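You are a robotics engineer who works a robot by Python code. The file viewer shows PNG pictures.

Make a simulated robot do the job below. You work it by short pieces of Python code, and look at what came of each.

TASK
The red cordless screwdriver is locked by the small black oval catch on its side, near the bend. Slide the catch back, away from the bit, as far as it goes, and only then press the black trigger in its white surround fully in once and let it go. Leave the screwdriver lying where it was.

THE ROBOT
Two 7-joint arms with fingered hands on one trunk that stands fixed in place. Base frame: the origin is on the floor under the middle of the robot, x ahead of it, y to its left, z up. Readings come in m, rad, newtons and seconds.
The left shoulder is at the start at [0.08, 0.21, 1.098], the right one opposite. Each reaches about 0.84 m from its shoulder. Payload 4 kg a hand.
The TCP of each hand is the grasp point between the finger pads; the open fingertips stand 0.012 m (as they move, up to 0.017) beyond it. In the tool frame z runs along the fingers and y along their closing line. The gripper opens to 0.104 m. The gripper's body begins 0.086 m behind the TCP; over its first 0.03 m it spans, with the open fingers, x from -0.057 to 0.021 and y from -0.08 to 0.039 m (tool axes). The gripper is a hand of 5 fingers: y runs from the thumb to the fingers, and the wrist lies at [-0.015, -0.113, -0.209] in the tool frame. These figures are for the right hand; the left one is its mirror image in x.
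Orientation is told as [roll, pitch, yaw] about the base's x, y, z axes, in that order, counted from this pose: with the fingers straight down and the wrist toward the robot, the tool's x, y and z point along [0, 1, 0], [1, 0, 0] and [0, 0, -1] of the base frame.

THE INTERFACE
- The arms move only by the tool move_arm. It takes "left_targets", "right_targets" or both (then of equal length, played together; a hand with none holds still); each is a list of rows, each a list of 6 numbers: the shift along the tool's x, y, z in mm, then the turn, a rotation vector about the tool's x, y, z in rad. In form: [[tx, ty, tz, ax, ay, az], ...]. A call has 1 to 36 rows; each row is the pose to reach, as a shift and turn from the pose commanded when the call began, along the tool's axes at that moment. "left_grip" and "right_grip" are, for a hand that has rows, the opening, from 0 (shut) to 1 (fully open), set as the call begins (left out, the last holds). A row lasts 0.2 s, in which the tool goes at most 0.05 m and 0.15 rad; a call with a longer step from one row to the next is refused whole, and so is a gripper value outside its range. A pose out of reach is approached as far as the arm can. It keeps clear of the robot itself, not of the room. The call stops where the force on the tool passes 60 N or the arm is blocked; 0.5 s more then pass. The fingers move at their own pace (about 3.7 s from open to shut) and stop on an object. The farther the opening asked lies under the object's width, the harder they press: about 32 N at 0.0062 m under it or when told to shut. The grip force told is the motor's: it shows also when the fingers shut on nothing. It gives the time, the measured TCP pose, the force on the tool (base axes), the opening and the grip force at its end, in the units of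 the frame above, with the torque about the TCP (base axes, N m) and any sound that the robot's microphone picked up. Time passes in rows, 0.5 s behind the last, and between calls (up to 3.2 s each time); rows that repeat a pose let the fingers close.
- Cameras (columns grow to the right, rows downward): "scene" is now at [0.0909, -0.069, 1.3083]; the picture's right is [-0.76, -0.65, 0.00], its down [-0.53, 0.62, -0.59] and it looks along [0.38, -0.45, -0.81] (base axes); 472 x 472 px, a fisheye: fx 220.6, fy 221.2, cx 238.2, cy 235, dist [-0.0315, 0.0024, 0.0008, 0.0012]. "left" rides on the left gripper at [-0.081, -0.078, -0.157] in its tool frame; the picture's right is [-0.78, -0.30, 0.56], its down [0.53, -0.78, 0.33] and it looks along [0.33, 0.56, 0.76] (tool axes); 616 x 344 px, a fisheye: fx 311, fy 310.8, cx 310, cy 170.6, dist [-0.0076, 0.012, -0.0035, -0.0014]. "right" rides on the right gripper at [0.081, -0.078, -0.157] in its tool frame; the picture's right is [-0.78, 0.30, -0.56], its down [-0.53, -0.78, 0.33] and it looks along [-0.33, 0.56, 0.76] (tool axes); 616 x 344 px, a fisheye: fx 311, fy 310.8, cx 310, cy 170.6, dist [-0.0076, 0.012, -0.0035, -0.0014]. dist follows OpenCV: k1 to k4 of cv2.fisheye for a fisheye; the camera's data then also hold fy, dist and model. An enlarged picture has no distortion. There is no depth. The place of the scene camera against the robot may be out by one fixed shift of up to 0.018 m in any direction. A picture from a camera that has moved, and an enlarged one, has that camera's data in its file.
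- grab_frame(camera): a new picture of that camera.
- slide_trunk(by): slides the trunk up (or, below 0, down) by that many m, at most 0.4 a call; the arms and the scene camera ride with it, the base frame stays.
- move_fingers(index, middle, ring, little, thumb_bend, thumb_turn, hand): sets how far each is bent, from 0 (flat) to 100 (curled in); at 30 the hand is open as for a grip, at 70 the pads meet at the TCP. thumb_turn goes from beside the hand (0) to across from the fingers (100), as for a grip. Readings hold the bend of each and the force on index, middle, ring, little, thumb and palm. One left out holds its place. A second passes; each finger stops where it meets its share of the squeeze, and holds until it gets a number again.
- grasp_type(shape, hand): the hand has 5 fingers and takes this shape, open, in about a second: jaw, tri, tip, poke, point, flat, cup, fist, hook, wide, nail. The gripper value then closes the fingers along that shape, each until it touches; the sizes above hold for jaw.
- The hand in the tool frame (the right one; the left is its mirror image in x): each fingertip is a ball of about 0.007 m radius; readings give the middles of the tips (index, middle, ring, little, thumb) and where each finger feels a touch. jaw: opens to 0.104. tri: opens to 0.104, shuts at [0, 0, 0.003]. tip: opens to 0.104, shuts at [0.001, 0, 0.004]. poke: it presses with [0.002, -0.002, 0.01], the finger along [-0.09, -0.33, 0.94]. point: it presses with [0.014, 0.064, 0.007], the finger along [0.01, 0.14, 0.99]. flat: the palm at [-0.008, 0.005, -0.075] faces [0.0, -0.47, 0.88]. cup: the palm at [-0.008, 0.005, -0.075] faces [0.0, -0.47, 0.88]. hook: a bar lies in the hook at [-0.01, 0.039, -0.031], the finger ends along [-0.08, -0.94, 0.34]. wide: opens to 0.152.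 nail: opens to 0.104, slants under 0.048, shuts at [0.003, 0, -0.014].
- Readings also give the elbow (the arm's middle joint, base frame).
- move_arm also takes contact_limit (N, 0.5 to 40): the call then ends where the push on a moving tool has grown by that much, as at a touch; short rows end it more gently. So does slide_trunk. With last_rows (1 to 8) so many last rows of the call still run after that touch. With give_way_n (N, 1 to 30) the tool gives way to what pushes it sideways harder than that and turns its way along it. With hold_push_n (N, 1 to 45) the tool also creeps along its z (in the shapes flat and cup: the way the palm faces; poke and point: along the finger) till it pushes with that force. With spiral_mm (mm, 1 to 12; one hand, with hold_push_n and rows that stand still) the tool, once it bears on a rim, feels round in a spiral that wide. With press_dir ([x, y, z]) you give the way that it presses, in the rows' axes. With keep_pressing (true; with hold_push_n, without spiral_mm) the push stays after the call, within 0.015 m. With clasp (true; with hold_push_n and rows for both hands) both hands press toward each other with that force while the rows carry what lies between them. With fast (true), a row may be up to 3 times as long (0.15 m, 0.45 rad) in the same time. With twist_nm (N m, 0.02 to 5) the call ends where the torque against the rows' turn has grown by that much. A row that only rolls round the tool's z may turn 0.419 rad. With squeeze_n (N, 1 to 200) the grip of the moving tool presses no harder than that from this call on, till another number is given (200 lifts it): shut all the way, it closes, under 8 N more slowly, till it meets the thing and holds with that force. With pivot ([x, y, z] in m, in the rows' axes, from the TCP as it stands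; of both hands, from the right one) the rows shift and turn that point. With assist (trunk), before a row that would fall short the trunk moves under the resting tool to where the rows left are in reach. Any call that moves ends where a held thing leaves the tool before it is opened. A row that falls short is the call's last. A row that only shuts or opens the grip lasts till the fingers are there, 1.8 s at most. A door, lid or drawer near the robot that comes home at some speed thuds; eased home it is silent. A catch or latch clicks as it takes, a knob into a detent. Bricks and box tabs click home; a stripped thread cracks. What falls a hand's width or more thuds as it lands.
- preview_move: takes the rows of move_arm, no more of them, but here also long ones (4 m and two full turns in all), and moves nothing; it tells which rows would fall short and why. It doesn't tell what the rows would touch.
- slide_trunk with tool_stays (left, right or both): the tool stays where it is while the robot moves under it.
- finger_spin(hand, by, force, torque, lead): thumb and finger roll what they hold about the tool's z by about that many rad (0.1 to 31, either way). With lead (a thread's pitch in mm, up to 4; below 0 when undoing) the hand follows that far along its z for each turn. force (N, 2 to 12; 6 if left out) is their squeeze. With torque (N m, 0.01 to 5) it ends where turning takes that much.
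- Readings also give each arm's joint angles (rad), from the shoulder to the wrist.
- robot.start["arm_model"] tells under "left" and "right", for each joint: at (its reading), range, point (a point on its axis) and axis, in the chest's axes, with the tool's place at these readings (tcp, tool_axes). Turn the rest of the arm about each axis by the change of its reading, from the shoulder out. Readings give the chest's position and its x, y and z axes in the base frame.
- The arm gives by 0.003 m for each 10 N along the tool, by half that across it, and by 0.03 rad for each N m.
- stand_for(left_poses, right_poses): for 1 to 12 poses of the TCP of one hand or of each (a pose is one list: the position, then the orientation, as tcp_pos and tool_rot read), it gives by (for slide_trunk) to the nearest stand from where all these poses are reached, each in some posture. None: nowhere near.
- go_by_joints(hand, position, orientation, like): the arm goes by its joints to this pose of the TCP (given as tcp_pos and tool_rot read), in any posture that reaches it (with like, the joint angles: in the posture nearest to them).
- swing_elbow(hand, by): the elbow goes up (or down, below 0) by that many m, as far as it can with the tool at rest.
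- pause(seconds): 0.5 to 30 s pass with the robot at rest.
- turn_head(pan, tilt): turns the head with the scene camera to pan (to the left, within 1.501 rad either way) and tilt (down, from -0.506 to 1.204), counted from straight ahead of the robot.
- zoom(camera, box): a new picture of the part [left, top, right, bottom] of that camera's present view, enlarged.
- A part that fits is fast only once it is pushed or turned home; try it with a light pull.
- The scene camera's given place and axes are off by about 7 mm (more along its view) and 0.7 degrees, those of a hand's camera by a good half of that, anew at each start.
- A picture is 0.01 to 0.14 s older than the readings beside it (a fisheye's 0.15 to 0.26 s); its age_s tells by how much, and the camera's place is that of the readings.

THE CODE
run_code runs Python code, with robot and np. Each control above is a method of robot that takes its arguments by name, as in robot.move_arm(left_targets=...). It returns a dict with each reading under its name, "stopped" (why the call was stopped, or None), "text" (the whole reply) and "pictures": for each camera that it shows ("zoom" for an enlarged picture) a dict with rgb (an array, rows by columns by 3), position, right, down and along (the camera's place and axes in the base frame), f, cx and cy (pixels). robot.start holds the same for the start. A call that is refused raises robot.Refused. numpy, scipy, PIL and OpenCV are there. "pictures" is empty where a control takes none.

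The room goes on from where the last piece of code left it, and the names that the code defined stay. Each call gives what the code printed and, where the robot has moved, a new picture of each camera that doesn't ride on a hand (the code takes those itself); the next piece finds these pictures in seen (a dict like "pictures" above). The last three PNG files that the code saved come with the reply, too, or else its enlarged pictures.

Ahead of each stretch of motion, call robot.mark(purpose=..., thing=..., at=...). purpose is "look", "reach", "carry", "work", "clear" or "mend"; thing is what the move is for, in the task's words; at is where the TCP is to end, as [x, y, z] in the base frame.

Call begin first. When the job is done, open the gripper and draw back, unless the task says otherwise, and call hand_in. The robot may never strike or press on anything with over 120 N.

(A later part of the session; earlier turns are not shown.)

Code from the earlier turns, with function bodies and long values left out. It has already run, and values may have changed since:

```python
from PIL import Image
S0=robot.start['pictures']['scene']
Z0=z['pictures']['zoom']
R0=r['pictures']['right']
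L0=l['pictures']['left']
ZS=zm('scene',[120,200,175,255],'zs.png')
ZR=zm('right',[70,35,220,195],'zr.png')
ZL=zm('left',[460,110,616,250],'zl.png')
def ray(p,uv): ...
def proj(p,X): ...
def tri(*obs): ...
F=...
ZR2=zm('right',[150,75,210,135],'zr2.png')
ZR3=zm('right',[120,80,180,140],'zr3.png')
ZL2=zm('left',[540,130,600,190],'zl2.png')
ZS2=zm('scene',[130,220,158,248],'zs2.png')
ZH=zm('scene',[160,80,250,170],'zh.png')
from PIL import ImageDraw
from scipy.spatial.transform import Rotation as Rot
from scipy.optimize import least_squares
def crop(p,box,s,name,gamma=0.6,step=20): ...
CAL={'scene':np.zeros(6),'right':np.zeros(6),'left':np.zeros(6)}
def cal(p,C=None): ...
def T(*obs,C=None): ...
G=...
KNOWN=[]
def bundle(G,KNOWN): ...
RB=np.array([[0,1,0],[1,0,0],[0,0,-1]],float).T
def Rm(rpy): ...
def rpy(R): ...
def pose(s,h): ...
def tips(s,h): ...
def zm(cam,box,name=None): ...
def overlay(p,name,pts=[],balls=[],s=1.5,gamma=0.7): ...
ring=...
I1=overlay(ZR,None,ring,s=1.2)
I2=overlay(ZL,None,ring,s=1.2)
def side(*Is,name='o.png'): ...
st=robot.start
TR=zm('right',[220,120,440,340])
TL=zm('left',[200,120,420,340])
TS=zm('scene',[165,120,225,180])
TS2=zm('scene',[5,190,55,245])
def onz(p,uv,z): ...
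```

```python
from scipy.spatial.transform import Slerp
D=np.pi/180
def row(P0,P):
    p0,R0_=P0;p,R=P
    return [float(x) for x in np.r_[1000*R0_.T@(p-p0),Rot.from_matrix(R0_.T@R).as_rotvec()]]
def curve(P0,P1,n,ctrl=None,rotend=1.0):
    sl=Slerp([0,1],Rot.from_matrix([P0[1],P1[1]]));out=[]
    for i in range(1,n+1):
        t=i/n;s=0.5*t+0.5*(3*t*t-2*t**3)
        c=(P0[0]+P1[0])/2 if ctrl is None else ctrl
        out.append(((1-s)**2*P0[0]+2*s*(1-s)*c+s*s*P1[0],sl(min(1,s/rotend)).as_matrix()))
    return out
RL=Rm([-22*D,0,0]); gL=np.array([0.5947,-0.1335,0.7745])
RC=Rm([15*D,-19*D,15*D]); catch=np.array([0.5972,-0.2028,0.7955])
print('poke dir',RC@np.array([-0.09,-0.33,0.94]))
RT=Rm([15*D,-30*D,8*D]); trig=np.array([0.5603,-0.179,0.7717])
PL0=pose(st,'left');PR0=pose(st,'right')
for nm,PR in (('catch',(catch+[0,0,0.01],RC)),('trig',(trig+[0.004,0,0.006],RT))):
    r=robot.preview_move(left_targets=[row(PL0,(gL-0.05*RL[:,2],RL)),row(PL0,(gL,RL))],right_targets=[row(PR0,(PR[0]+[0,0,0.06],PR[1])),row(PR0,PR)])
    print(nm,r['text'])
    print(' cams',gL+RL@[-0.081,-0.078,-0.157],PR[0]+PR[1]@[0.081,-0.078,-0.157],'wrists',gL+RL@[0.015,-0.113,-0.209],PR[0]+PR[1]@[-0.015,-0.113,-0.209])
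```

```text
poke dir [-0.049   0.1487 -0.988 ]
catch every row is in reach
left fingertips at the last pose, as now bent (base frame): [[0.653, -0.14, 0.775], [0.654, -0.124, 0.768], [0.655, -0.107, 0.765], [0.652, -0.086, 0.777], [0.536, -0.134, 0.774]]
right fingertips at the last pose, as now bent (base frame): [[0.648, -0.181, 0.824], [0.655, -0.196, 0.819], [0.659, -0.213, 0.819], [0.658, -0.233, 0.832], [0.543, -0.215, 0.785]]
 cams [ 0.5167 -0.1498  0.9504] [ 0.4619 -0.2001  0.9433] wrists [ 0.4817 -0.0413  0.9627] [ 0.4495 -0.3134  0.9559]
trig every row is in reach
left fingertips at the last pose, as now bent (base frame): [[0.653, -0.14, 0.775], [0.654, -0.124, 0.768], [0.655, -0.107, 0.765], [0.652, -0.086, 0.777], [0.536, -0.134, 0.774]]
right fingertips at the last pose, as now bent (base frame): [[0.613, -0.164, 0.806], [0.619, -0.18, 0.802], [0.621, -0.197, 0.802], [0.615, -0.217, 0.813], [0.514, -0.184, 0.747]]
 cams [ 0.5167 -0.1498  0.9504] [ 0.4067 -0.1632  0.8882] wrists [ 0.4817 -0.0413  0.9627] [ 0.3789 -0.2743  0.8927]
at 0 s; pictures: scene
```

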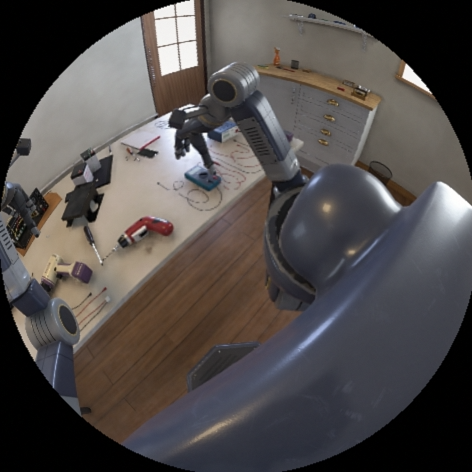

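```python
RC=Rm([18*D,-26*D,14*D])
print('poke dir',RC@np.array([-0.09,-0.33,0.94]),'cam',catch+[0,0,0.01]+RC@[0.081,-0.078,-0.157])
def show(s,hs=('left','right')):
    print('t',s['time_s'],'stopped',s['stopped'])
    for k,v in s.items():
        if any(k.startswith(h) for h in hs): print(' ',k,v)
hL=gL-0.045*RL[:,2]; hR=catch+np.array([-0.01,-0.012,0.06])
robot.mark(purpose='reach',thing='red cordless screwdriver (left hand, to hold it) and its black oval catch (right finger)',at=[float(x) for x in gL])
s=robot.grasp_type(shape='poke',hand='right');show(s,('right',))
PL0=pose(s,'left');PR0=pose(s,'right')
n=12
lt=[row(PL0,P) for P in curve(PL0,(hL,RL),n,ctrl=hL-0.13*RL[:,2])]
rt=[row(PR0,P) for P in curve(PR0,(hR,RC),n,ctrl=hR+[-0.04,-0.05,0.08])]
pv=robot.preview_move(left_targets=lt,right_targets=rt);print(pv['text'])
if pv['text'].startswith('every row'):
    s=robot.move_arm(left_targets=lt,right_targets=rt,left_grip=0.7);show(s)
    s1=s
    R1=robot.grab_frame(camera='right')['pictures']['right'];R1['cam']='right'
    L1=robot.grab_frame(camera='left')['pictures']['left'];L1['cam']='left'
    PT=[T(*G[k])[0] for k in G]
    overlay(R1,'a.png',PT+ring,tips(s,'right'),s=2);overlay(L1,'b.png',PT+ring,tips(s,'left'),s=2)
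```

```text
poke dir [ 0.0547  0.2248 -0.9732] cam [ 0.4481 -0.2106  0.928 ]
t 1.6 stopped None
  right_tcp_pos [0.4359, -0.3395, 0.9999]
  right_tool_rot [0.002, 0.001, 0.0]
  right_force [0.2, 0.8, 0.9]
  right_torque [0.01, -0.03, 0.0]
  right_gripper_width 0.0
  right_gripper_force 0.1
  right_shape poke
  right_bend [67.0, 90.0, 92.0, 93.0, 100.0, 96.0]
  right_finger forces [0.0, 0.0, 0.1, 0.0, 0.0, 0.1]
  right_fingertips [[0.0019, 0.006, 0.0056], [-0.0088, -0.0025, -0.0434], [-0.0252, -0.0071, -0.0497], [-0.0379, -0.0086, -0.0572], [0.0098, 0.0009, -0.0391]]
  right_joint angles [1.042, 1.101, -0.569, 1.962, 0.976, -2.014, 0.271]
  right_elbow [0.201, -0.4411, 0.9467]
every row is in reach
left fingertips at the last pose, as now bent (base frame): [[0.653, -0.123, 0.817], [0.654, -0.107, 0.81], [0.654, -0.09, 0.807], [0.651, -0.069, 0.819], [0.536, -0.117, 0.816]]
right fingertips at the last pose, as now bent (base frame): [[0.593, -0.21, 0.854], [0.572, -0.24, 0.888], [0.573, -0.258, 0.888], [0.573, -0.273, 0.891], [0.57, -0.22, 0.892]]
t 5.2 stopped None
  left_tcp_pos [0.5947, -0.1151, 0.8185]
  left_tool_rot [-0.381, 0.0, 0.0]
  left_force [-0.5, -0.9, 0.5]
  left_torque [-0.03, -0.05, 0.03]
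  left_gripper_width 0.0736
  left_gripper_force 0.1
  left_shape jaw
  left_bend [42.0, 42.0, 42.0, 43.0, 42.0, 99.0]
  left_finger forces [0.1, 0.0, 0.0, 0.0, 0.0, 0.0]
  left_fingertips [[-0.0065, 0.0437, 0.0038], [0.0107, 0.043, 0.0045], [0.0265, 0.0436, -0.0003], [0.0426, 0.0437, -0.0133], [0.0006, -0.0437, 0.0032]]
  left_joint angles [-0.531, 0.773, 0.003, 1.211, -0.054, -1.244, 0.656]
  left_elbow [0.2491, 0.1127, 0.8683]
  right_tcp_pos [0.5879, -0.2139, 0.8547]
  right_tool_rot [0.307, -0.457, 0.245]
  right_force [0.2, -0.5, -0.4]
  right_torque [0.01, 0.0, 0.05]
  right_gripper_width 0.0
  right_gripper_force 0.0
  right_shape poke
  right_bend [71.0, 93.0, 95.0, 96.0, 100.0, 100.0]
  right_finger forces [0.0, 0.0, 0.0, 0.1, 0.1, 0.0]
  right_fingertips [[0.0025, 0.0002, 0.0028], [-0.0097, -0.0042, -0.0466], [-0.0246, -0.0071, -0.0551], [-0.0371, -0.0092, -0.0623], [0.006, -0.0029, -0.0409]]
  right_joint angles [0.929, 0.564, -0.792, 1.637, 1.014, -1.018, -0.272]
  right_elbow [0.1565, -0.3355, 0.836]
  left joints allow a turn about the tool's z of [1.92, -1.396]
  right joints allow a turn about the tool's z of [2.967, -2.793]
at 5 s; pictures: scene, a.png, b.png
```

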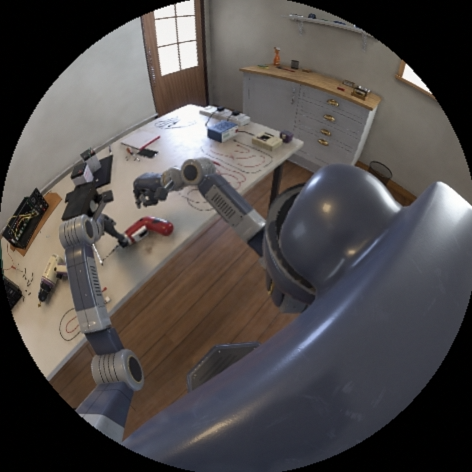

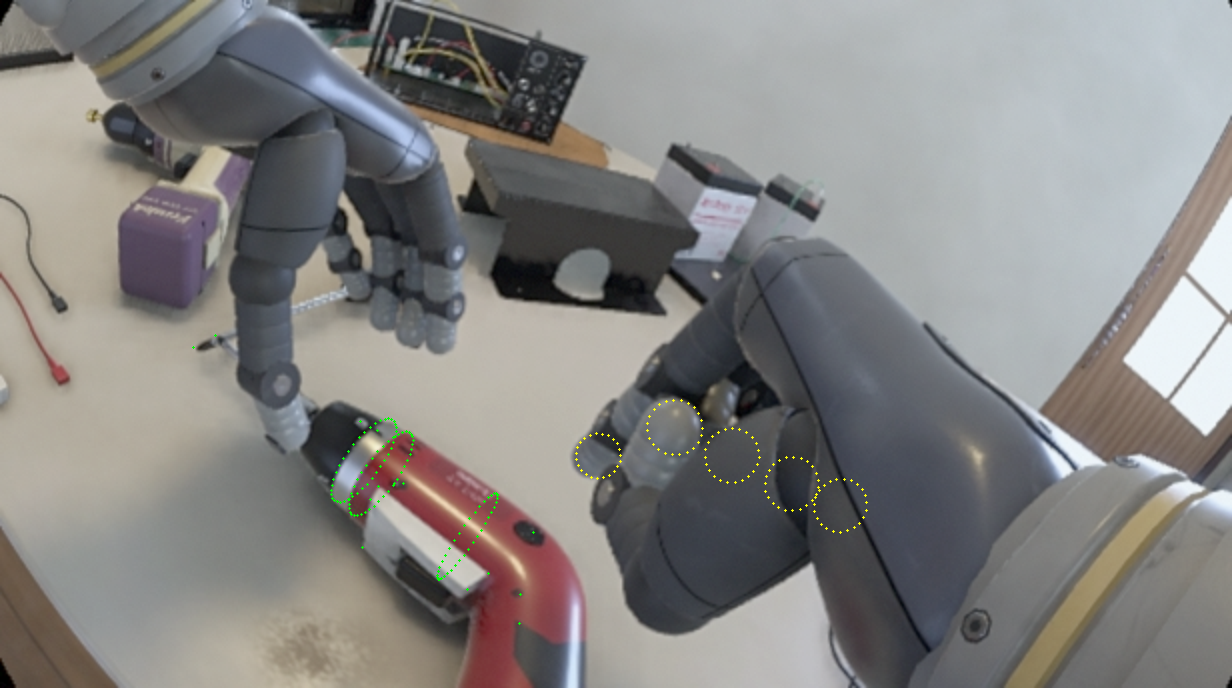

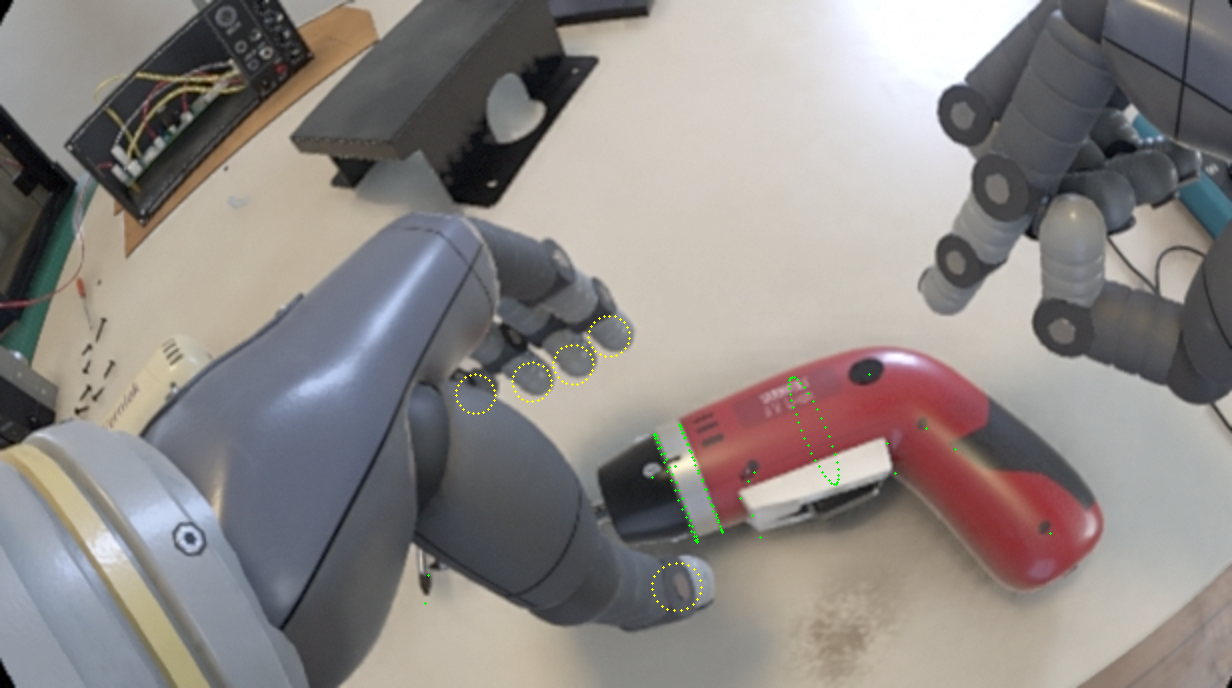

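```python
R1z=zm('right',[160,190,320,344],'a.png');L1z=zm('left',[310,110,550,310],'b.png')
S1z=zm('scene',[110,185,175,255])
overlay(S1z,'c.png',PT,list(tips(s,'left'))+list(tips(s,'right')),s=2)
def darkc(p,uv,r):
    g=p['rgb'][...,0].astype(float);u,v=uv
    for it in range(4):
        yy,xx=np.mgrid[:g.shape[0],:g.shape[1]];m=(xx-u)**2+(yy-v)**2<r*r
        red=p['rgb'][...,0].astype(float)-p['rgb'][...,1]
        th=(np.percentile(red[m],85)+red[m].min())/2
        w=m&(red<th);u,v=xx[w].mean(),yy[w].mean()
    return (round(u,1),round(v,1))
for p_ in (R1z,L1z):
    for k,rr in(('catch',0.011),('scr1',0.004),('scr2',0.004)):
        X=T(*G[k])[0];uv=proj(cal(p_),X);dep=(X-p_['position'])@p_['along']
        if 0<uv[0]<616 and 0<uv[1]<616: print(k,uv,darkc(p_,uv,rr*p_['f']/dep))
```

```text
catch [438.0805 251.7123] (np.float64(456.3), np.float64(230.6))
scr1 [412.597  364.2785] (np.float64(408.7), np.float64(364.1))
catch [242.8295 232.3233] (np.float64(243.1), np.float64(215.1))
scr1 [308.942 287.999] (np.float64(304.6), np.float64(283.9))
scr2 [494.0092 421.0602] (np.float64(484.2), np.float64(413.6))
at 5 s; pictures: a.png, b.png, c.png
```

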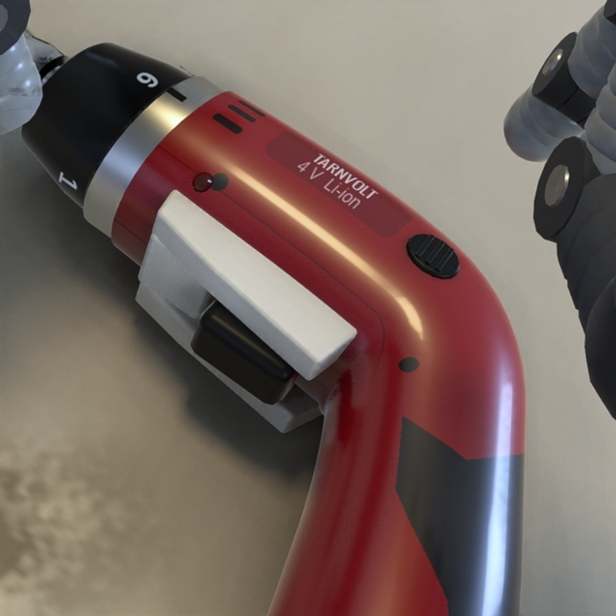

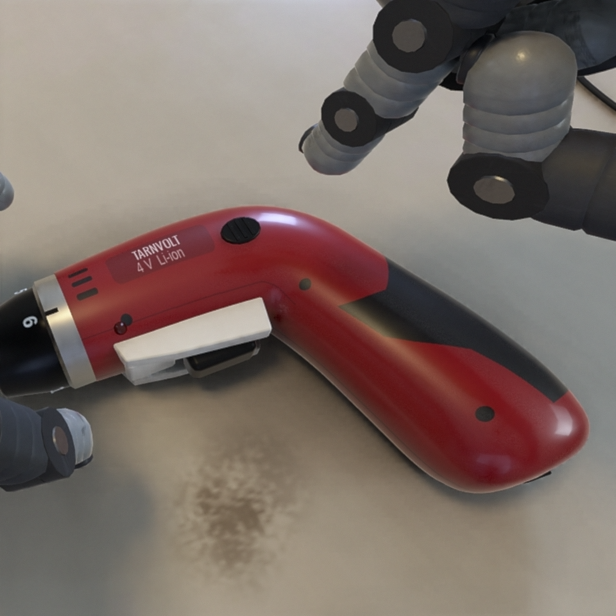

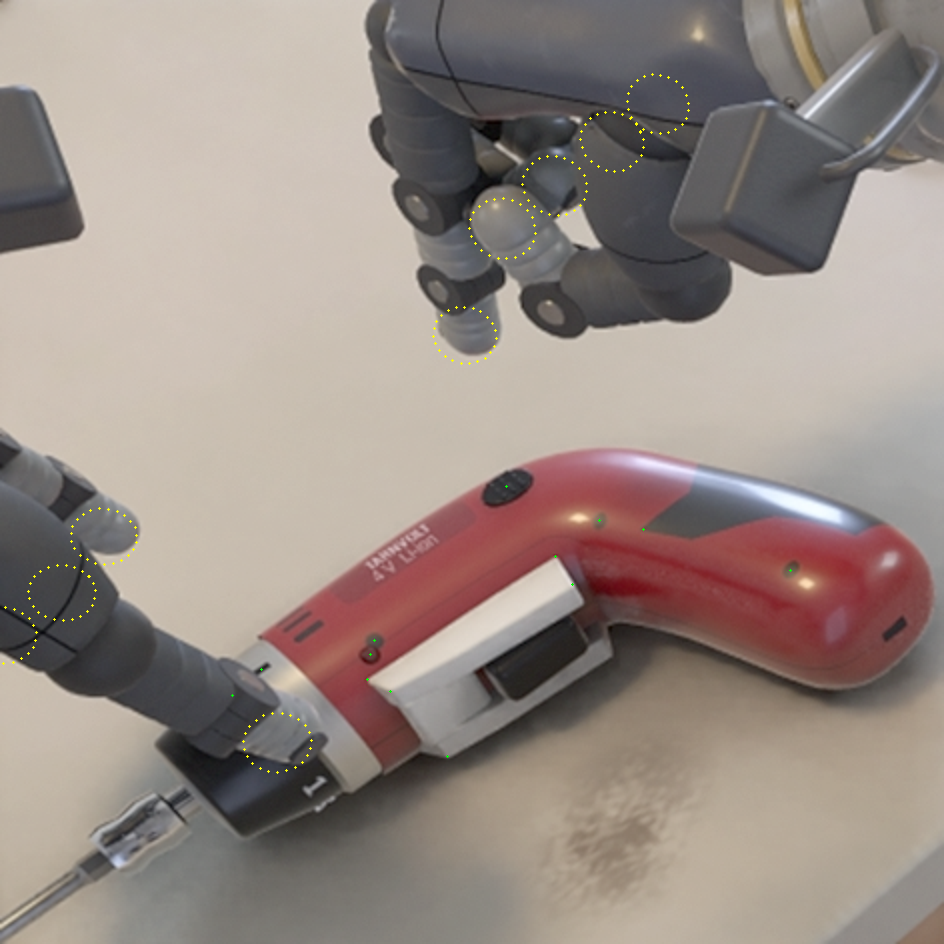

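```python
G['catch']+=[(R1z,(433,255)),(L1z,(240.5,229.5))]
G['scr1']+=[(R1z,(408.7,364.3)),(L1z,(304.6,283.9))]
G['scr2']+=[(L1z,(484.4,413.6))]
G['led']+=[(R1z,(203,182)),(L1z,(120,328))]
G['scr0']+=[(R1z,(219,182)),(L1z,(125.5,319))]
G['w1']+=[(R1z,(356,331)),(L1z,(261,297))]
G['w2']+=[(R1z,(316,362)),(L1z,(271,330))]
G['w3']+=[(R1z,(175,190)),(L1z,(113,345))]
G['six']+=[(R1z,(147,79)),(L1z,(29,322))]
tR=tips(s1,'right');tL=tips(s1,'left')
KNOWN=[(L1z,(331,146),tR[0],3),(R1z,(534,131),tR[0],3),(S1z,(235,164),tR[0],2),(S1z,(53,264),tL[0],2),(R1,(220,168),tL[0],1),
 (TS,(144,306),tips(st,'right')[0],2.5),(TS,(177,287),tips(st,'right')[1],2.5)]
bundle(G,KNOWN)
for p_,uv,X,_ in KNOWN: print(uv,proj(cal(p_),X))
print('index tip seen',T((L1z,(331,146)),(R1z,(534,131)),(S1z,(235,164))),tR[0])
print('thumb IP',T((R1z,(555,186)),(L1z,(493,189)),(S1z,(276,156))))
print('thumb MCP',T((R1,(338,290)),(L1,(611,175)),(S1z,(342,139))))
print('index DIP',T((R1z,(554,61)),(L1z,(345,119)),(S1z,(218,146))))
TG={'tr':[(ZS2,(258,212)),(ZR3,(411,420)),(ZL2,(336,428)),(R1z,(282,376))],'tf':[(ZS2,(208,248)),(ZR3,(287,342)),(ZL2,(222,479)),(R1z,(200,323))],
'br':[(ZS2,(269,231)),(ZR3,(401,448)),(R1z,(272,404))],'bf':[(ZS2,(218,266)),(ZR3,(275,368)),(ZL2,(212,492)),(R1z,(191,347))],
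'w2low':[(ZS2,(266.5,196)),(ZR3,(446,426)),(R1z,(309,380))],'w6top':[(ZS2,(280,221)),(ZR3,(433,463))],'w6':[(ZS2,(288,233)),(ZR3,(426,483)),(R1z,(283,433))]}
for k in TG: print(k,T(*TG[k]))
CR=zm('right',[245,245,285,285],'a.png');CL=zm('left',[410,163,456,209],'b.png')
```

```text
{'scene': array([ 0.0095, -0.    ,  0.0035, -0.0097,  0.0048,  0.0092]), 'right': array([ 0.0035, -0.0027, -0.0022, -0.002 ,  0.0052, -0.0026]), 'left': array([-0.0012,  0.0027,  0.0034,  0.0012, -0.0094, -0.0012])} 22.765253966334196
catch [ 0.6038 -0.2026  0.7868] [0.1, 0.1, 0.1, 0.1, 0.0]
led [ 0.5866 -0.1468  0.7832] [0.1, 0.1, 0.1, 0.2, 0.1]
scr0 [ 0.5885 -0.1499  0.7841] [0.1, 0.1, 0.2, 0.1, 0.2]
scr1 [ 0.5774 -0.2124  0.7834] [0.0, 0.1, 0.2, 0.1, 0.1]
w1 [ 0.5797 -0.1979  0.7796] [0.3, 0.2, 0.1, 0.1, 0.1]
w2 [ 0.5682 -0.1952  0.7795] [0.5, 0.3, 0.5, 0.4, 0.4]
w3 [ 0.5829 -0.1422  0.78  ] [0.3, 0.0, 0.1, 0.3, 0.2]
w4 [ 0.5757 -0.1439  0.7794] [0.3, 0.2, 0.2]
w5 [ 0.5741 -0.1453  0.748 ] [0.2, 0.1, 0.2]
tip [ 0.6002 -0.0146  0.7656] [0.4, 0.3, 0.5]
scr2 [ 0.5227 -0.2345  0.7844] [0.1, 0.1, 0.1, 0.2]
six [ 0.6007 -0.1163  0.7852] [0.1, 0.2, 0.3, 0.4, 0.1]
mark [ 0.6007 -0.1254  0.7866] [0.1, 0.2, 0.2]
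blk [ 0.5654 -0.218   0.7837] [0.3, 0.2, 0.1]
mantip [ 0.5924 -0.0049  0.7547] [0.8, 0.6, 0.7]
(331, 146) [329.1109 148.3238]
(534, 131) [536.7713 125.2536]
(235, 164) [233.5019 164.37  ]
(53, 264) [ 55.2496 264.2743]
(220, 168) [218.9763 170.3456]
(144, 306) [145.2207 305.5119]
(177, 287) [178.51   284.4089]
index tip seen (array([ 0.5882, -0.2111,  0.8524]), [0.7, 0.9, 0.2]) [ 0.5881 -0.2105  0.8531]
thumb IP (array([ 0.5563, -0.2207,  0.8717]), [0.5, 0.2, 0.6])
thumb MCP (array([ 0.5282, -0.2437,  0.8866]), [0.9, 1.8, 2.0])
index DIP (array([ 0.5846, -0.2076,  0.871 ]), [0.3, 0.1, 0.2])
tr (array([ 0.5669, -0.1895,  0.7688]), [0.3, 0.4, 0.2, 0.4])
tf (array([ 0.5667, -0.1672,  0.769 ]), [0.2, 0.3, 0.1, 0.4])
br (array([ 0.5687, -0.1894,  0.7547]), [0.1, 0.2, 0.3])
bf (array([ 0.5664, -0.1667,  0.7589]), [0.4, 0.2, 0.3, 0.1])
w2low (array([ 0.5682, -0.1952,  0.7716]), [0.1, 0.1, 0.2])
w6top (array([ 0.5692, -0.195 ,  0.7548]), [0.0, 0.0])
w6 (array([ 0.569 , -0.195 ,  0.7471]), [0.2, 0.1, 0.3])
at 5 s; pictures: a.png, b.png
```

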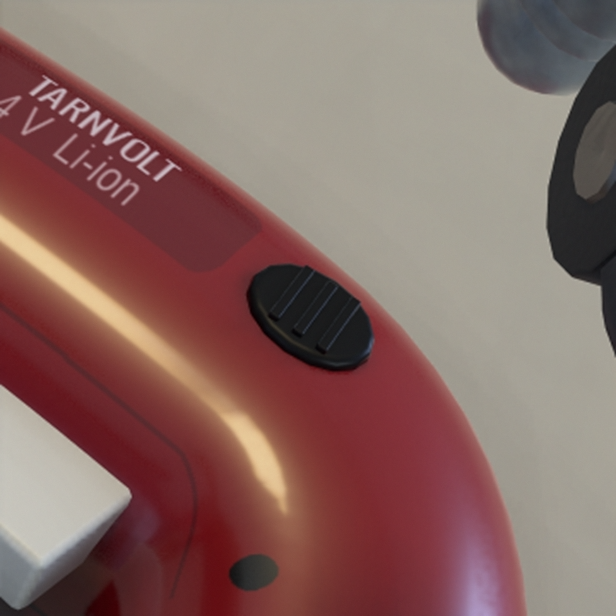

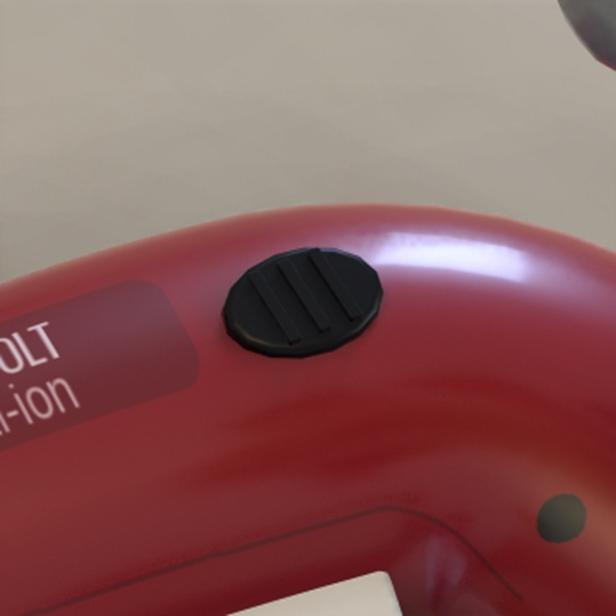

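```python
ribs=[T((CR,a),(CL,b)) for a,b in (((273,318),(294,342)),((299,334),(323,330)),((321,350),(356,320)),((310,268),(254,273)),((333,281),(283,260)),((358,302),(314,251)))]
for x in ribs: print(x)
catch=T(*G['catch'])[0]
gL=np.array([0.6007,-0.1315,0.7665])
tipR=np.array([0.0022,0.0003,0.0032])
hR2=catch+np.array([0,0.001,0.007+0.012])-RC@tipR
PL0=(hL,RL);PR0=(hR,RC)
offL=pose(s,'left')[0]-hL;offR=pose(s,'right')[0]-hR;print(offL,offR)
PL0=pose(s,'left');PR0=pose(s,'right')
n=6
lt=[row(PL0,P) for P in curve(PL0,(gL,RL),n)]
rt=[row(PR0,P) for P in curve(PR0,(hR2,RC),n,ctrl=hR2+[0,0,0.02])]
pv=robot.preview_move(left_targets=lt,right_targets=rt);print(pv['text'])
if pv['text'].startswith('every row'):
    robot.mark(purpose='reach',thing='red cordless screwdriver (left hand, to hold it) and its black oval catch (right finger)',at=[float(x) for x in gL])
    s=robot.move_arm(left_targets=lt,right_targets=rt,left_grip=0.6);show(s)
    s2=s
    PT=[T(*G[k])[0] for k in G]
    ring=[np.array([0.6007+0.0226*np.cos(t),y,0.7642+0.0226*np.sin(t)]) for t in np.linspace(0,6.283,40) for y in(-0.122,-0.132)]
    def around(cam,X,half,name=None):
        f=robot.grab_frame(camera=cam)['pictures'][cam];f['cam']=cam
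        u,v=proj(cal(f),X);H,W=f['rgb'].shape[:2]
        return zm(cam,[max(0,u-half),max(0,v-half),min(W,u+half),min(H,v+half)],name)
    B=list(tips(s,'left'))+list(tips(s,'right'))
    R2z=around('right',[0.595,-0.17,0.78],85);L2z=around('left',[0.595,-0.17,0.78],100);S2z=around('scene',[0.595,-0.17,0.78],25)
    overlay(R2z,'a.png',PT+ring,B);overlay(L2z,'b.png',PT+ring,B);overlay(S2z,'c.png',PT+ring,B,s=2)
```

```text
(array([ 0.6001, -0.1996,  0.7874]), [0.1, 0.1])
(array([ 0.6004, -0.2027,  0.7871]), [0.2, 0.2])
(array([ 0.5999, -0.2056,  0.7875]), [0.2, 0.2])
(array([ 0.6075, -0.1996,  0.7882]), [0.1, 0.1])
(array([ 0.6075, -0.2025,  0.7885]), [0.0, 0.0])
(array([ 0.6077, -0.2058,  0.7876]), [0.2, 0.2])
[0.     0.0015 0.0023] [ 0.0007  0.0009 -0.0008]
every row is in reach
left fingertips at the last pose, as now bent (base frame): [[0.645, -0.14, 0.764], [0.644, -0.124, 0.758], [0.645, -0.108, 0.756], [0.645, -0.089, 0.762], [0.557, -0.134, 0.763]]
right fingertips at the last pose, as now bent (base frame): [[0.601, -0.201, 0.807], [0.586, -0.232, 0.845], [0.586, -0.251, 0.846], [0.587, -0.265, 0.847], [0.583, -0.217, 0.844]]
t 7.0 stopped None
  left_tcp_pos [0.6, -0.134, 0.7657]
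  left_tool_rot [-0.385, -0.004, 0.003]
  left_force [0.2, -0.2, -0.2]
  left_torque [0.02, -0.01, 0.01]
  left_gripper_width 0.0631
  left_gripper_force 0.1
  left_shape jaw
  left_bend [46.0, 46.0, 46.0, 48.0, 46.0, 99.0]
  left_finger forces [0.0, 0.0, 0.0, 0.0, 0.0, 0.1]
  left_fingertips [[-0.006, 0.0389, 0.0043], [0.0107, 0.0384, 0.0045], [0.027, 0.039, 0.0003], [0.0417, 0.0367, -0.0104], [-0.0003, -0.0394, 0.0027]]
  left_joint angles [-0.552, 0.745, -0.003, 1.068, -0.07, -1.073, 0.696]
  left_elbow [0.2406, 0.1081, 0.8668]
  right_tcp_pos [0.602, -0.2038, 0.8094]
  right_tool_rot [0.321, -0.451, 0.24]
  right_force [1.2, -0.3, 1.0]
  right_torque [0.02, -0.02, -0.01]
  right_gripper_width 0.0
  right_gripper_force 0.0
  right_shape poke
  right_bend [71.0, 93.0, 95.0, 96.0, 100.0, 100.0]
  right_finger forces [0.1, 0.1, 0.0, 0.1, 0.1, 0.0]
  right_fingertips [[0.0025, 0.0002, 0.0028], [-0.0097, -0.0042, -0.0466], [-0.0246, -0.0071, -0.0551], [-0.0371, -0.0092, -0.0623], [0.006, -0.0029, -0.0409]]
  right_joint angles [0.901, 0.529, -0.833, 1.513, 1.04, -0.895, -0.368]
  right_elbow [0.1543, -0.3274, 0.8304]
  left joints allow a turn about the tool's z of [1.571, -1.222]
  right joints allow a turn about the tool's z of [3.316, -2.618]
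at 7 s; pictures: scene, a.png, b.png, c.png
```

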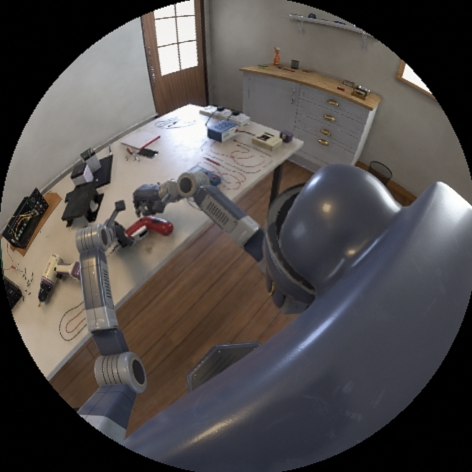

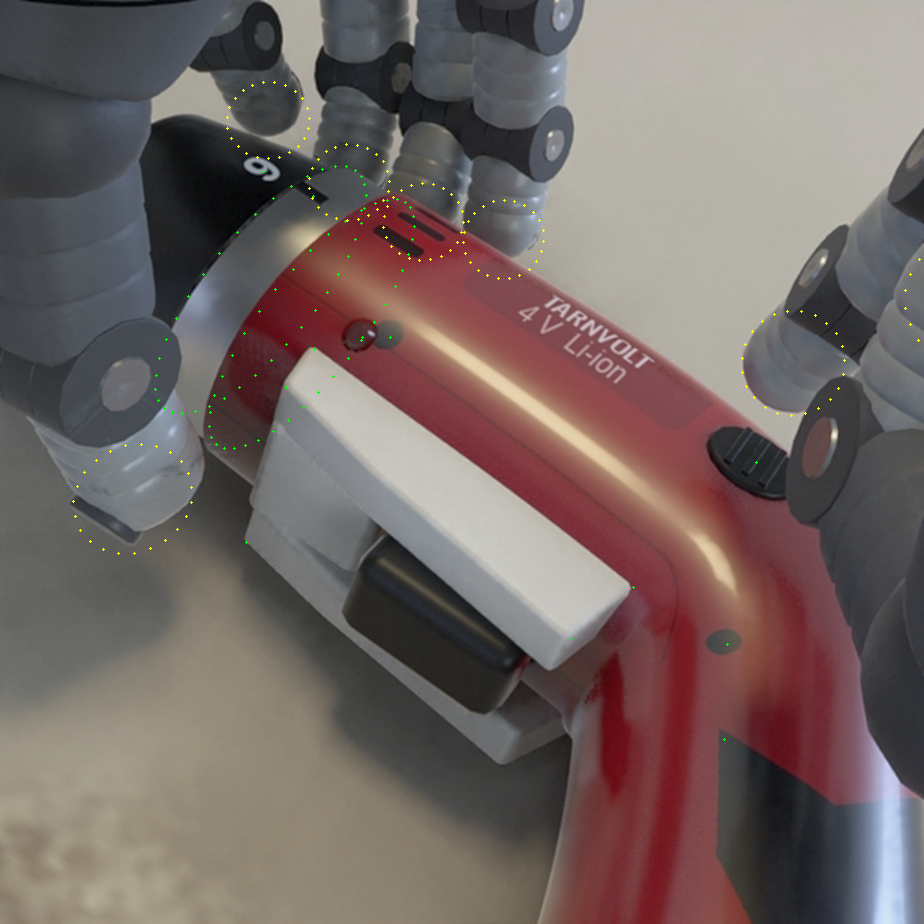

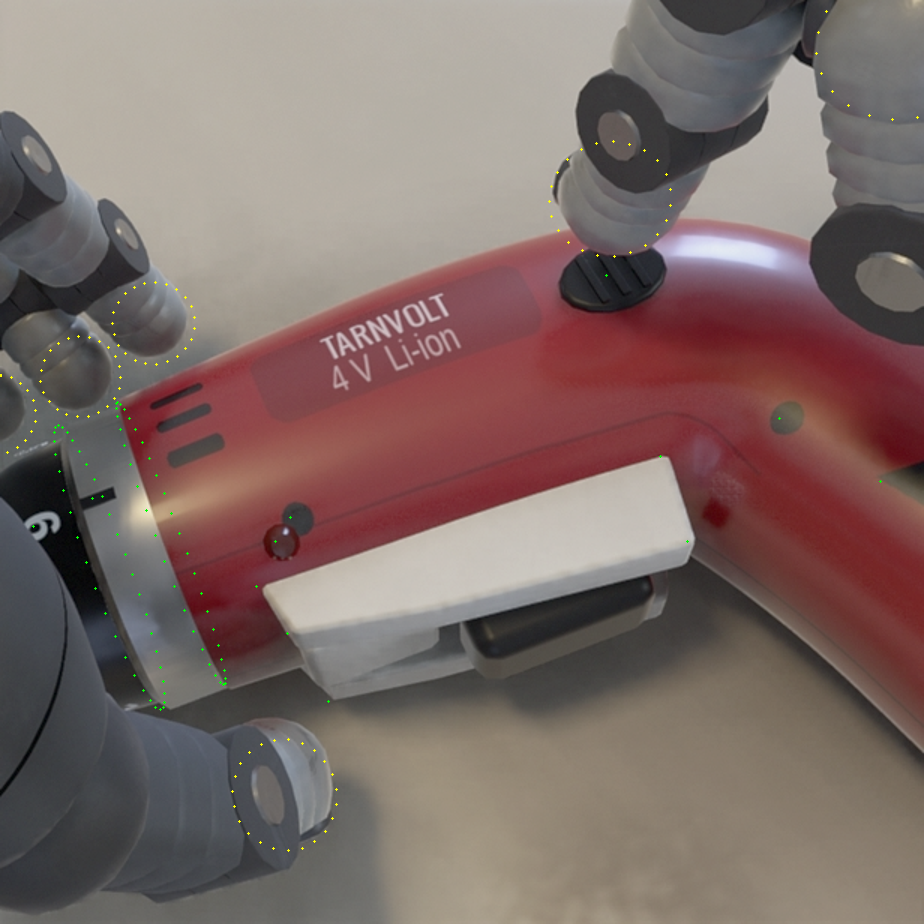

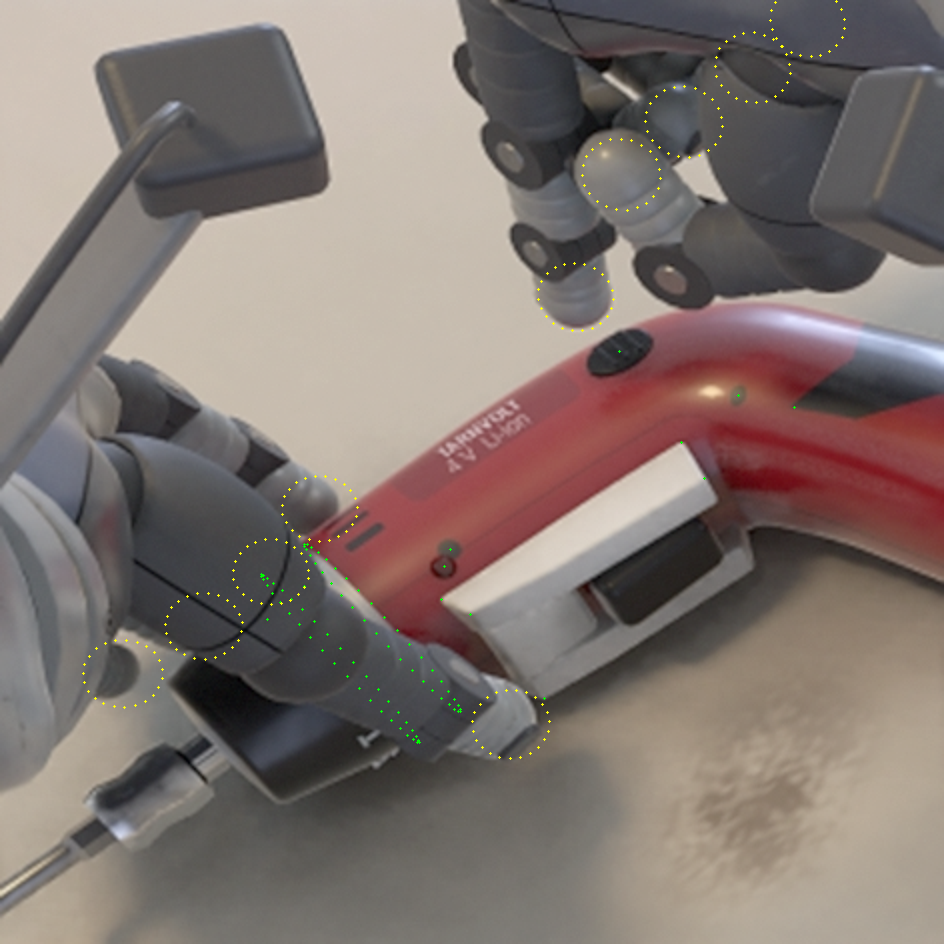

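```python
robot.mark(purpose='reach',thing='red cordless screwdriver (hold it still)',at=[float(x) for x in s['left_tcp_pos']])
s=robot.move_fingers(index=62,middle=62,thumb_bend=62,hand='left');show(s)
s3=s
B=list(tips(s,'left'))+list(tips(s,'right'));print(np.array(B))
R3z=around('right',[0.595,-0.17,0.78],85);L3z=around('left',[0.595,-0.17,0.78],100);S3z=around('scene',[0.595,-0.17,0.78],25)
overlay(R3z,'a.png',PT+ring,B);overlay(L3z,'b.png',PT+ring,B);overlay(S3z,'c.png',PT+ring,B,s=2)
```

```text
t 8.2 stopped None
  left_tcp_pos [0.5997, -0.1325, 0.7658]
  left_tool_rot [-0.387, -0.005, 0.001]
  left_force [-1.4, 0.6, 3.0]
  left_mean force [-0.08, 0.62, 1.05]
  left_torque [-0.01, 0.0, -0.03]
  left_gripper_width 0.0371
  left_gripper_force 19.2
  left_shape fingers
  left_bend [54.0, 54.0, 46.0, 48.0, 63.0, 100.0]
  left_finger forces [9.6, 8.8, 0.0, 0.0, 19.4, 0.0]
  left_fingertips [[-0.0073, 0.0261, 0.0055], [0.0107, 0.0263, 0.0062], [0.027, 0.039, 0.0003], [0.0403, 0.0366, -0.0105], [-0.0015, -0.0253, 0.0047]]
  left_touch [[-0.007, 0.0205, 0.0065], [0.0111, 0.0219, 0.0061], None, None, [-0.0019, -0.0219, 0.0045]]
  left_joint angles [-0.55, 0.745, -0.003, 1.07, -0.068, -1.075, 0.693]
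  left_elbow [0.2406, 0.1081, 0.8668]
  right_tcp_pos [0.6017, -0.2038, 0.8098]
  right_tool_rot [0.321, -0.451, 0.24]
  right_force [0.0, 0.5, -0.3]
  right_mean force [0.13, -0.04, 0.11]
  right_torque [-0.02, 0.01, 0.01]
  right_gripper_width 0.0
  right_gripper_force 0.1
  right_shape poke
  right_bend [71.0, 93.0, 95.0, 96.0, 100.0, 100.0]
  right_finger forces [0.0, 0.0, 0.1, 0.1, 0.0, 0.1]
  right_fingertips [[0.0025, 0.0002, 0.0028], [-0.0097, -0.0042, -0.0466], [-0.0246, -0.0071, -0.0551], [-0.0371, -0.0092, -0.0623], [0.006, -0.0029, -0.0409]]
  right_joint angles [0.901, 0.529, -0.833, 1.513, 1.04, -0.895, -0.368]
  right_elbow [0.1543, -0.3274, 0.8304]
[[ 0.6258 -0.1413  0.7636]
 [ 0.626  -0.1249  0.7562]
 [ 0.6387 -0.1076  0.7555]
 [ 0.6363 -0.0912  0.7605]
 [ 0.5744 -0.1357  0.7619]
 [ 0.6019 -0.2004  0.8082]
 [ 0.5863 -0.2322  0.845 ]
 [ 0.5863 -0.2495  0.8468]
 [ 0.5866 -0.264   0.8485]
 [ 0.5836 -0.2156  0.8452]]
at 8 s; pictures: scene, a.png, b.png, c.png
```

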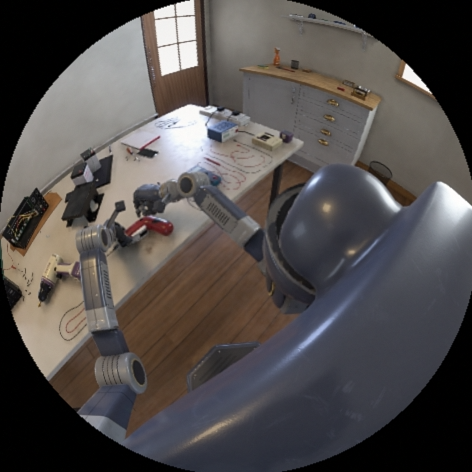

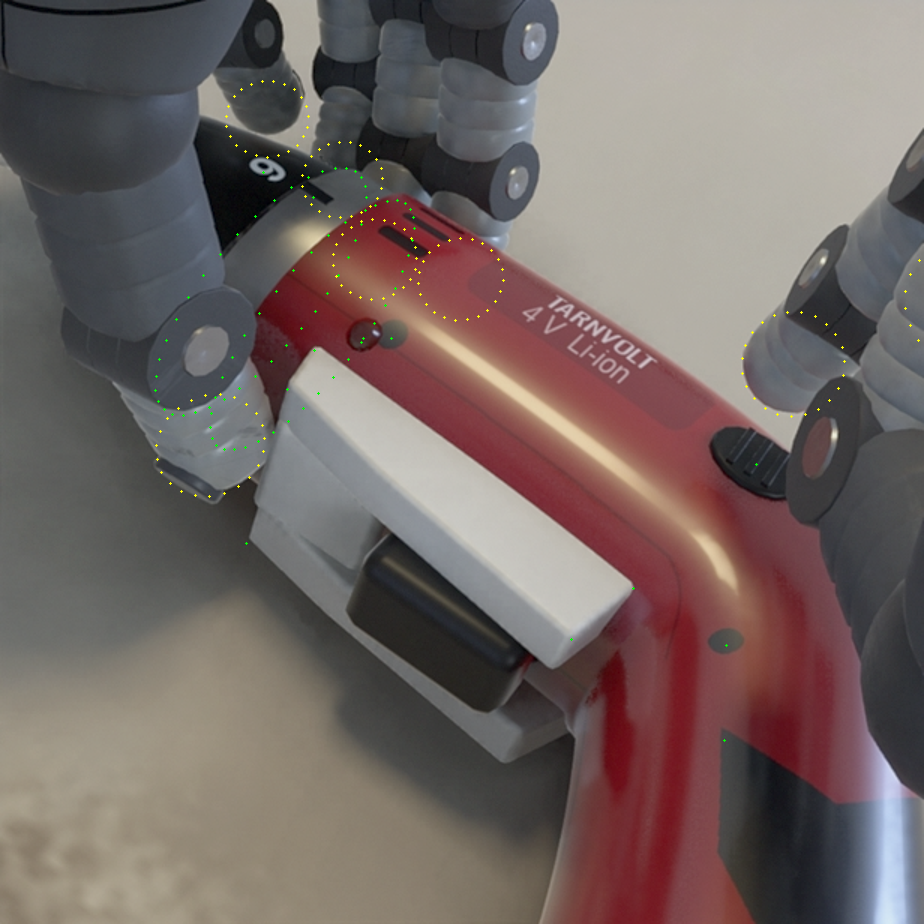

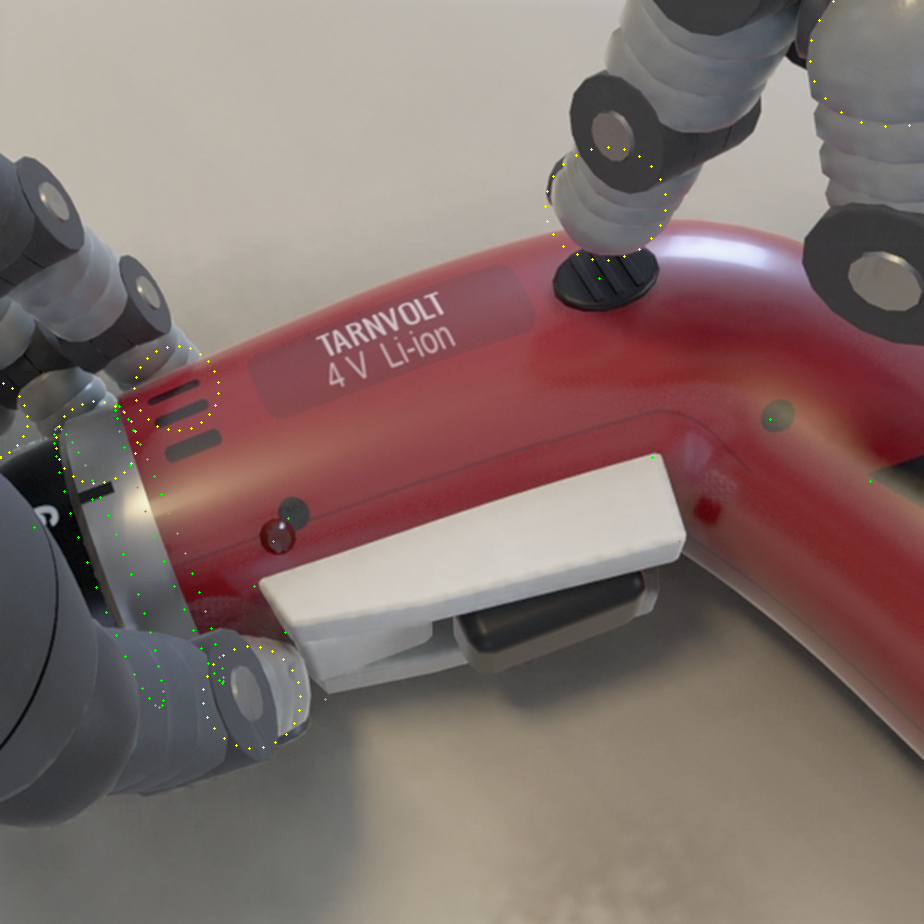

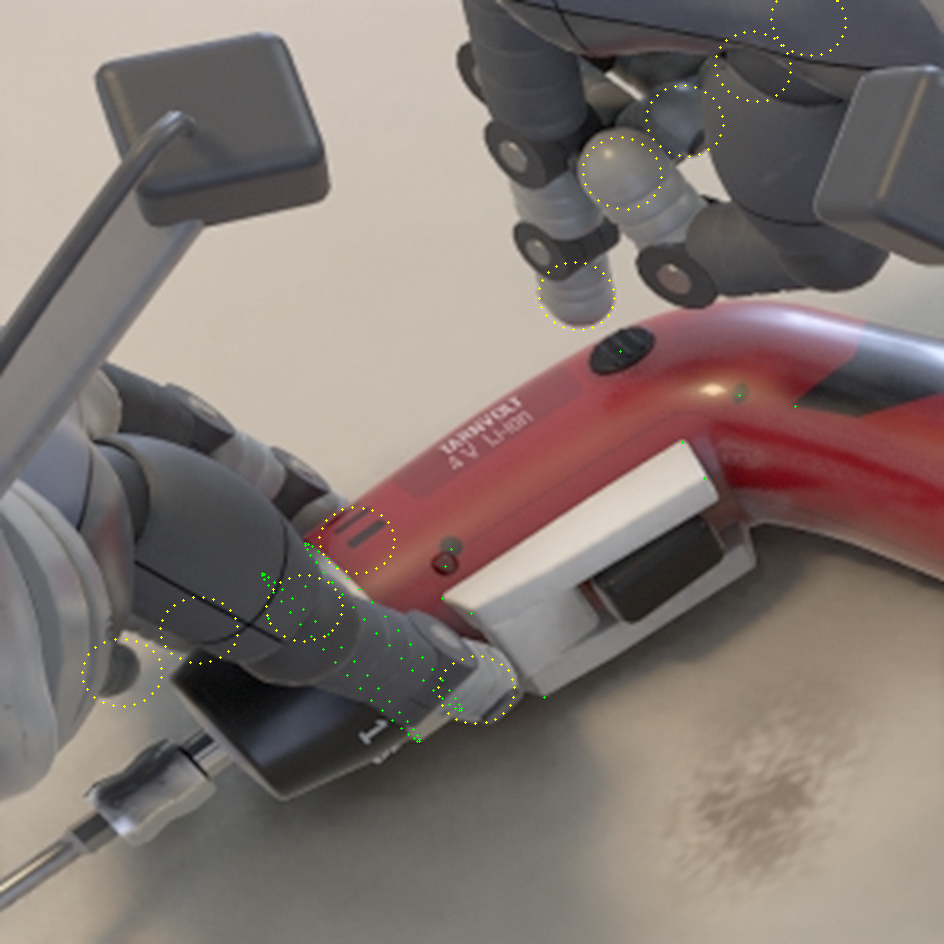

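```python
ft=T((R3z,(790/1.5,362/1.5)),(L3z,(612/1.5,200/1.5)),(S3z,(581/2,294/2)))
ct=T((R3z,(757/1.5,462/1.5)),(L3z,(606/1.5,277/1.5)),(S3z,(622/2,350/2)))
print(ft,ct)
def shift(R,d): return [float(x) for x in 1000*R.T@np.array(d)]+[0,0,0]
d=ct[0]+[0,0.0022,0.0072]-ft[0];print(d)
assert abs(d[0])<0.005 and abs(d[1])<0.005
rows=[shift(RC,[d[0]*0.6,d[1]*0.6,-0.004]),shift(RC,[d[0],d[1],-0.008])]+[shift(RC,[d[0],d[1],z]) for z in np.arange(-0.0105,d[2]-0.005,-0.0013)]
robot.mark(purpose='reach',thing='small black oval catch',at=[float(x) for x in np.array(s['right_tcp_pos'])+d])
s=robot.move_arm(right_targets=rows,contact_limit=3);show(s)
s4=s
B=list(tips(s,'left'))+list(tips(s,'right'));print(B[5])
L4z=around('left',[0.6,-0.2,0.79],45,'a.png');S4z=around('scene',[0.595,-0.2,0.79],15,'b.png');R4z=around('right',[0.6,-0.2,0.79],45,'c.png')
```

```text
(array([ 0.6005, -0.2007,  0.8095]), [0.5, 0.6, 0.5]) (array([ 0.6026, -0.2028,  0.7881]), [0.2, 0.2, 0.3])
[ 0.0021  0.0001 -0.0142]
t 10.6 stopped stopped in row 9 (right hand): the force on the tool changed by as much as was asked; the commanded pose now lies on the row's line, as far along as the tool got
  left_tcp_pos [0.5995, -0.1324, 0.766]
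  left_tool_rot [-0.387, -0.004, 0.001]
  left_force [-0.3, 0.0, 0.1]
  left_torque [-0.02, 0.03, -0.02]
  left_gripper_width 0.0371
  left_gripper_force 18.7
  left_shape fingers
  left_bend [54.0, 53.0, 46.0, 47.0, 63.0, 100.0]
  left_finger forces [9.7, 8.9, 0.1, 0.0, 19.2, 0.1]
  left_fingertips [[-0.0073, 0.0261, 0.0055], [0.0113, 0.0268, 0.0075], [0.027, 0.039, 0.0003], [0.0419, 0.0369, -0.0104], [-0.0015, -0.0253, 0.0047]]
  left_touch [[-0.0065, 0.0226, 0.0054], [0.0104, 0.0233, 0.006], None, None, [-0.003, -0.0214, 0.0048]]
  left_joint angles [-0.55, 0.747, -0.003, 1.072, -0.066, -1.079, 0.693]
  left_elbow [0.2406, 0.1081, 0.8668]
  right_tcp_pos [0.6019, -0.2053, 0.7931]
  right_tool_rot [0.321, -0.451, 0.24]
  right_force [-0.4, 0.3, 2.1]
  right_torque [0.04, -0.03, 0.0]
  right_gripper_width 0.0
  right_gripper_force 0.0
  right_shape poke
  right_bend [70.0, 93.0, 95.0, 96.0, 100.0, 100.0]
  right_finger forces [1.6, 0.0, 0.1, 0.0, 0.0, 0.0]
  right_fingertips [[0.0026, 0.0008, 0.003], [-0.0097, -0.0042, -0.0466], [-0.0246, -0.0071, -0.0551], [-0.0371, -0.0092, -0.0623], [0.006, -0.0029, -0.0409]]
  right_touch [[0.0014, -0.0009, 0.0078], None, None, None, None]
  right_joint angles [0.895, 0.508, -0.833, 1.48, 1.054, -0.869, -0.414]
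  right_elbow [0.1525, -0.3215, 0.8284]
  right joints allow a turn about the tool's z of [3.316, -2.618]
[ 0.6026 -0.2016  0.7916]
at 11 s; pictures: scene, a.png, b.png, c.png
```

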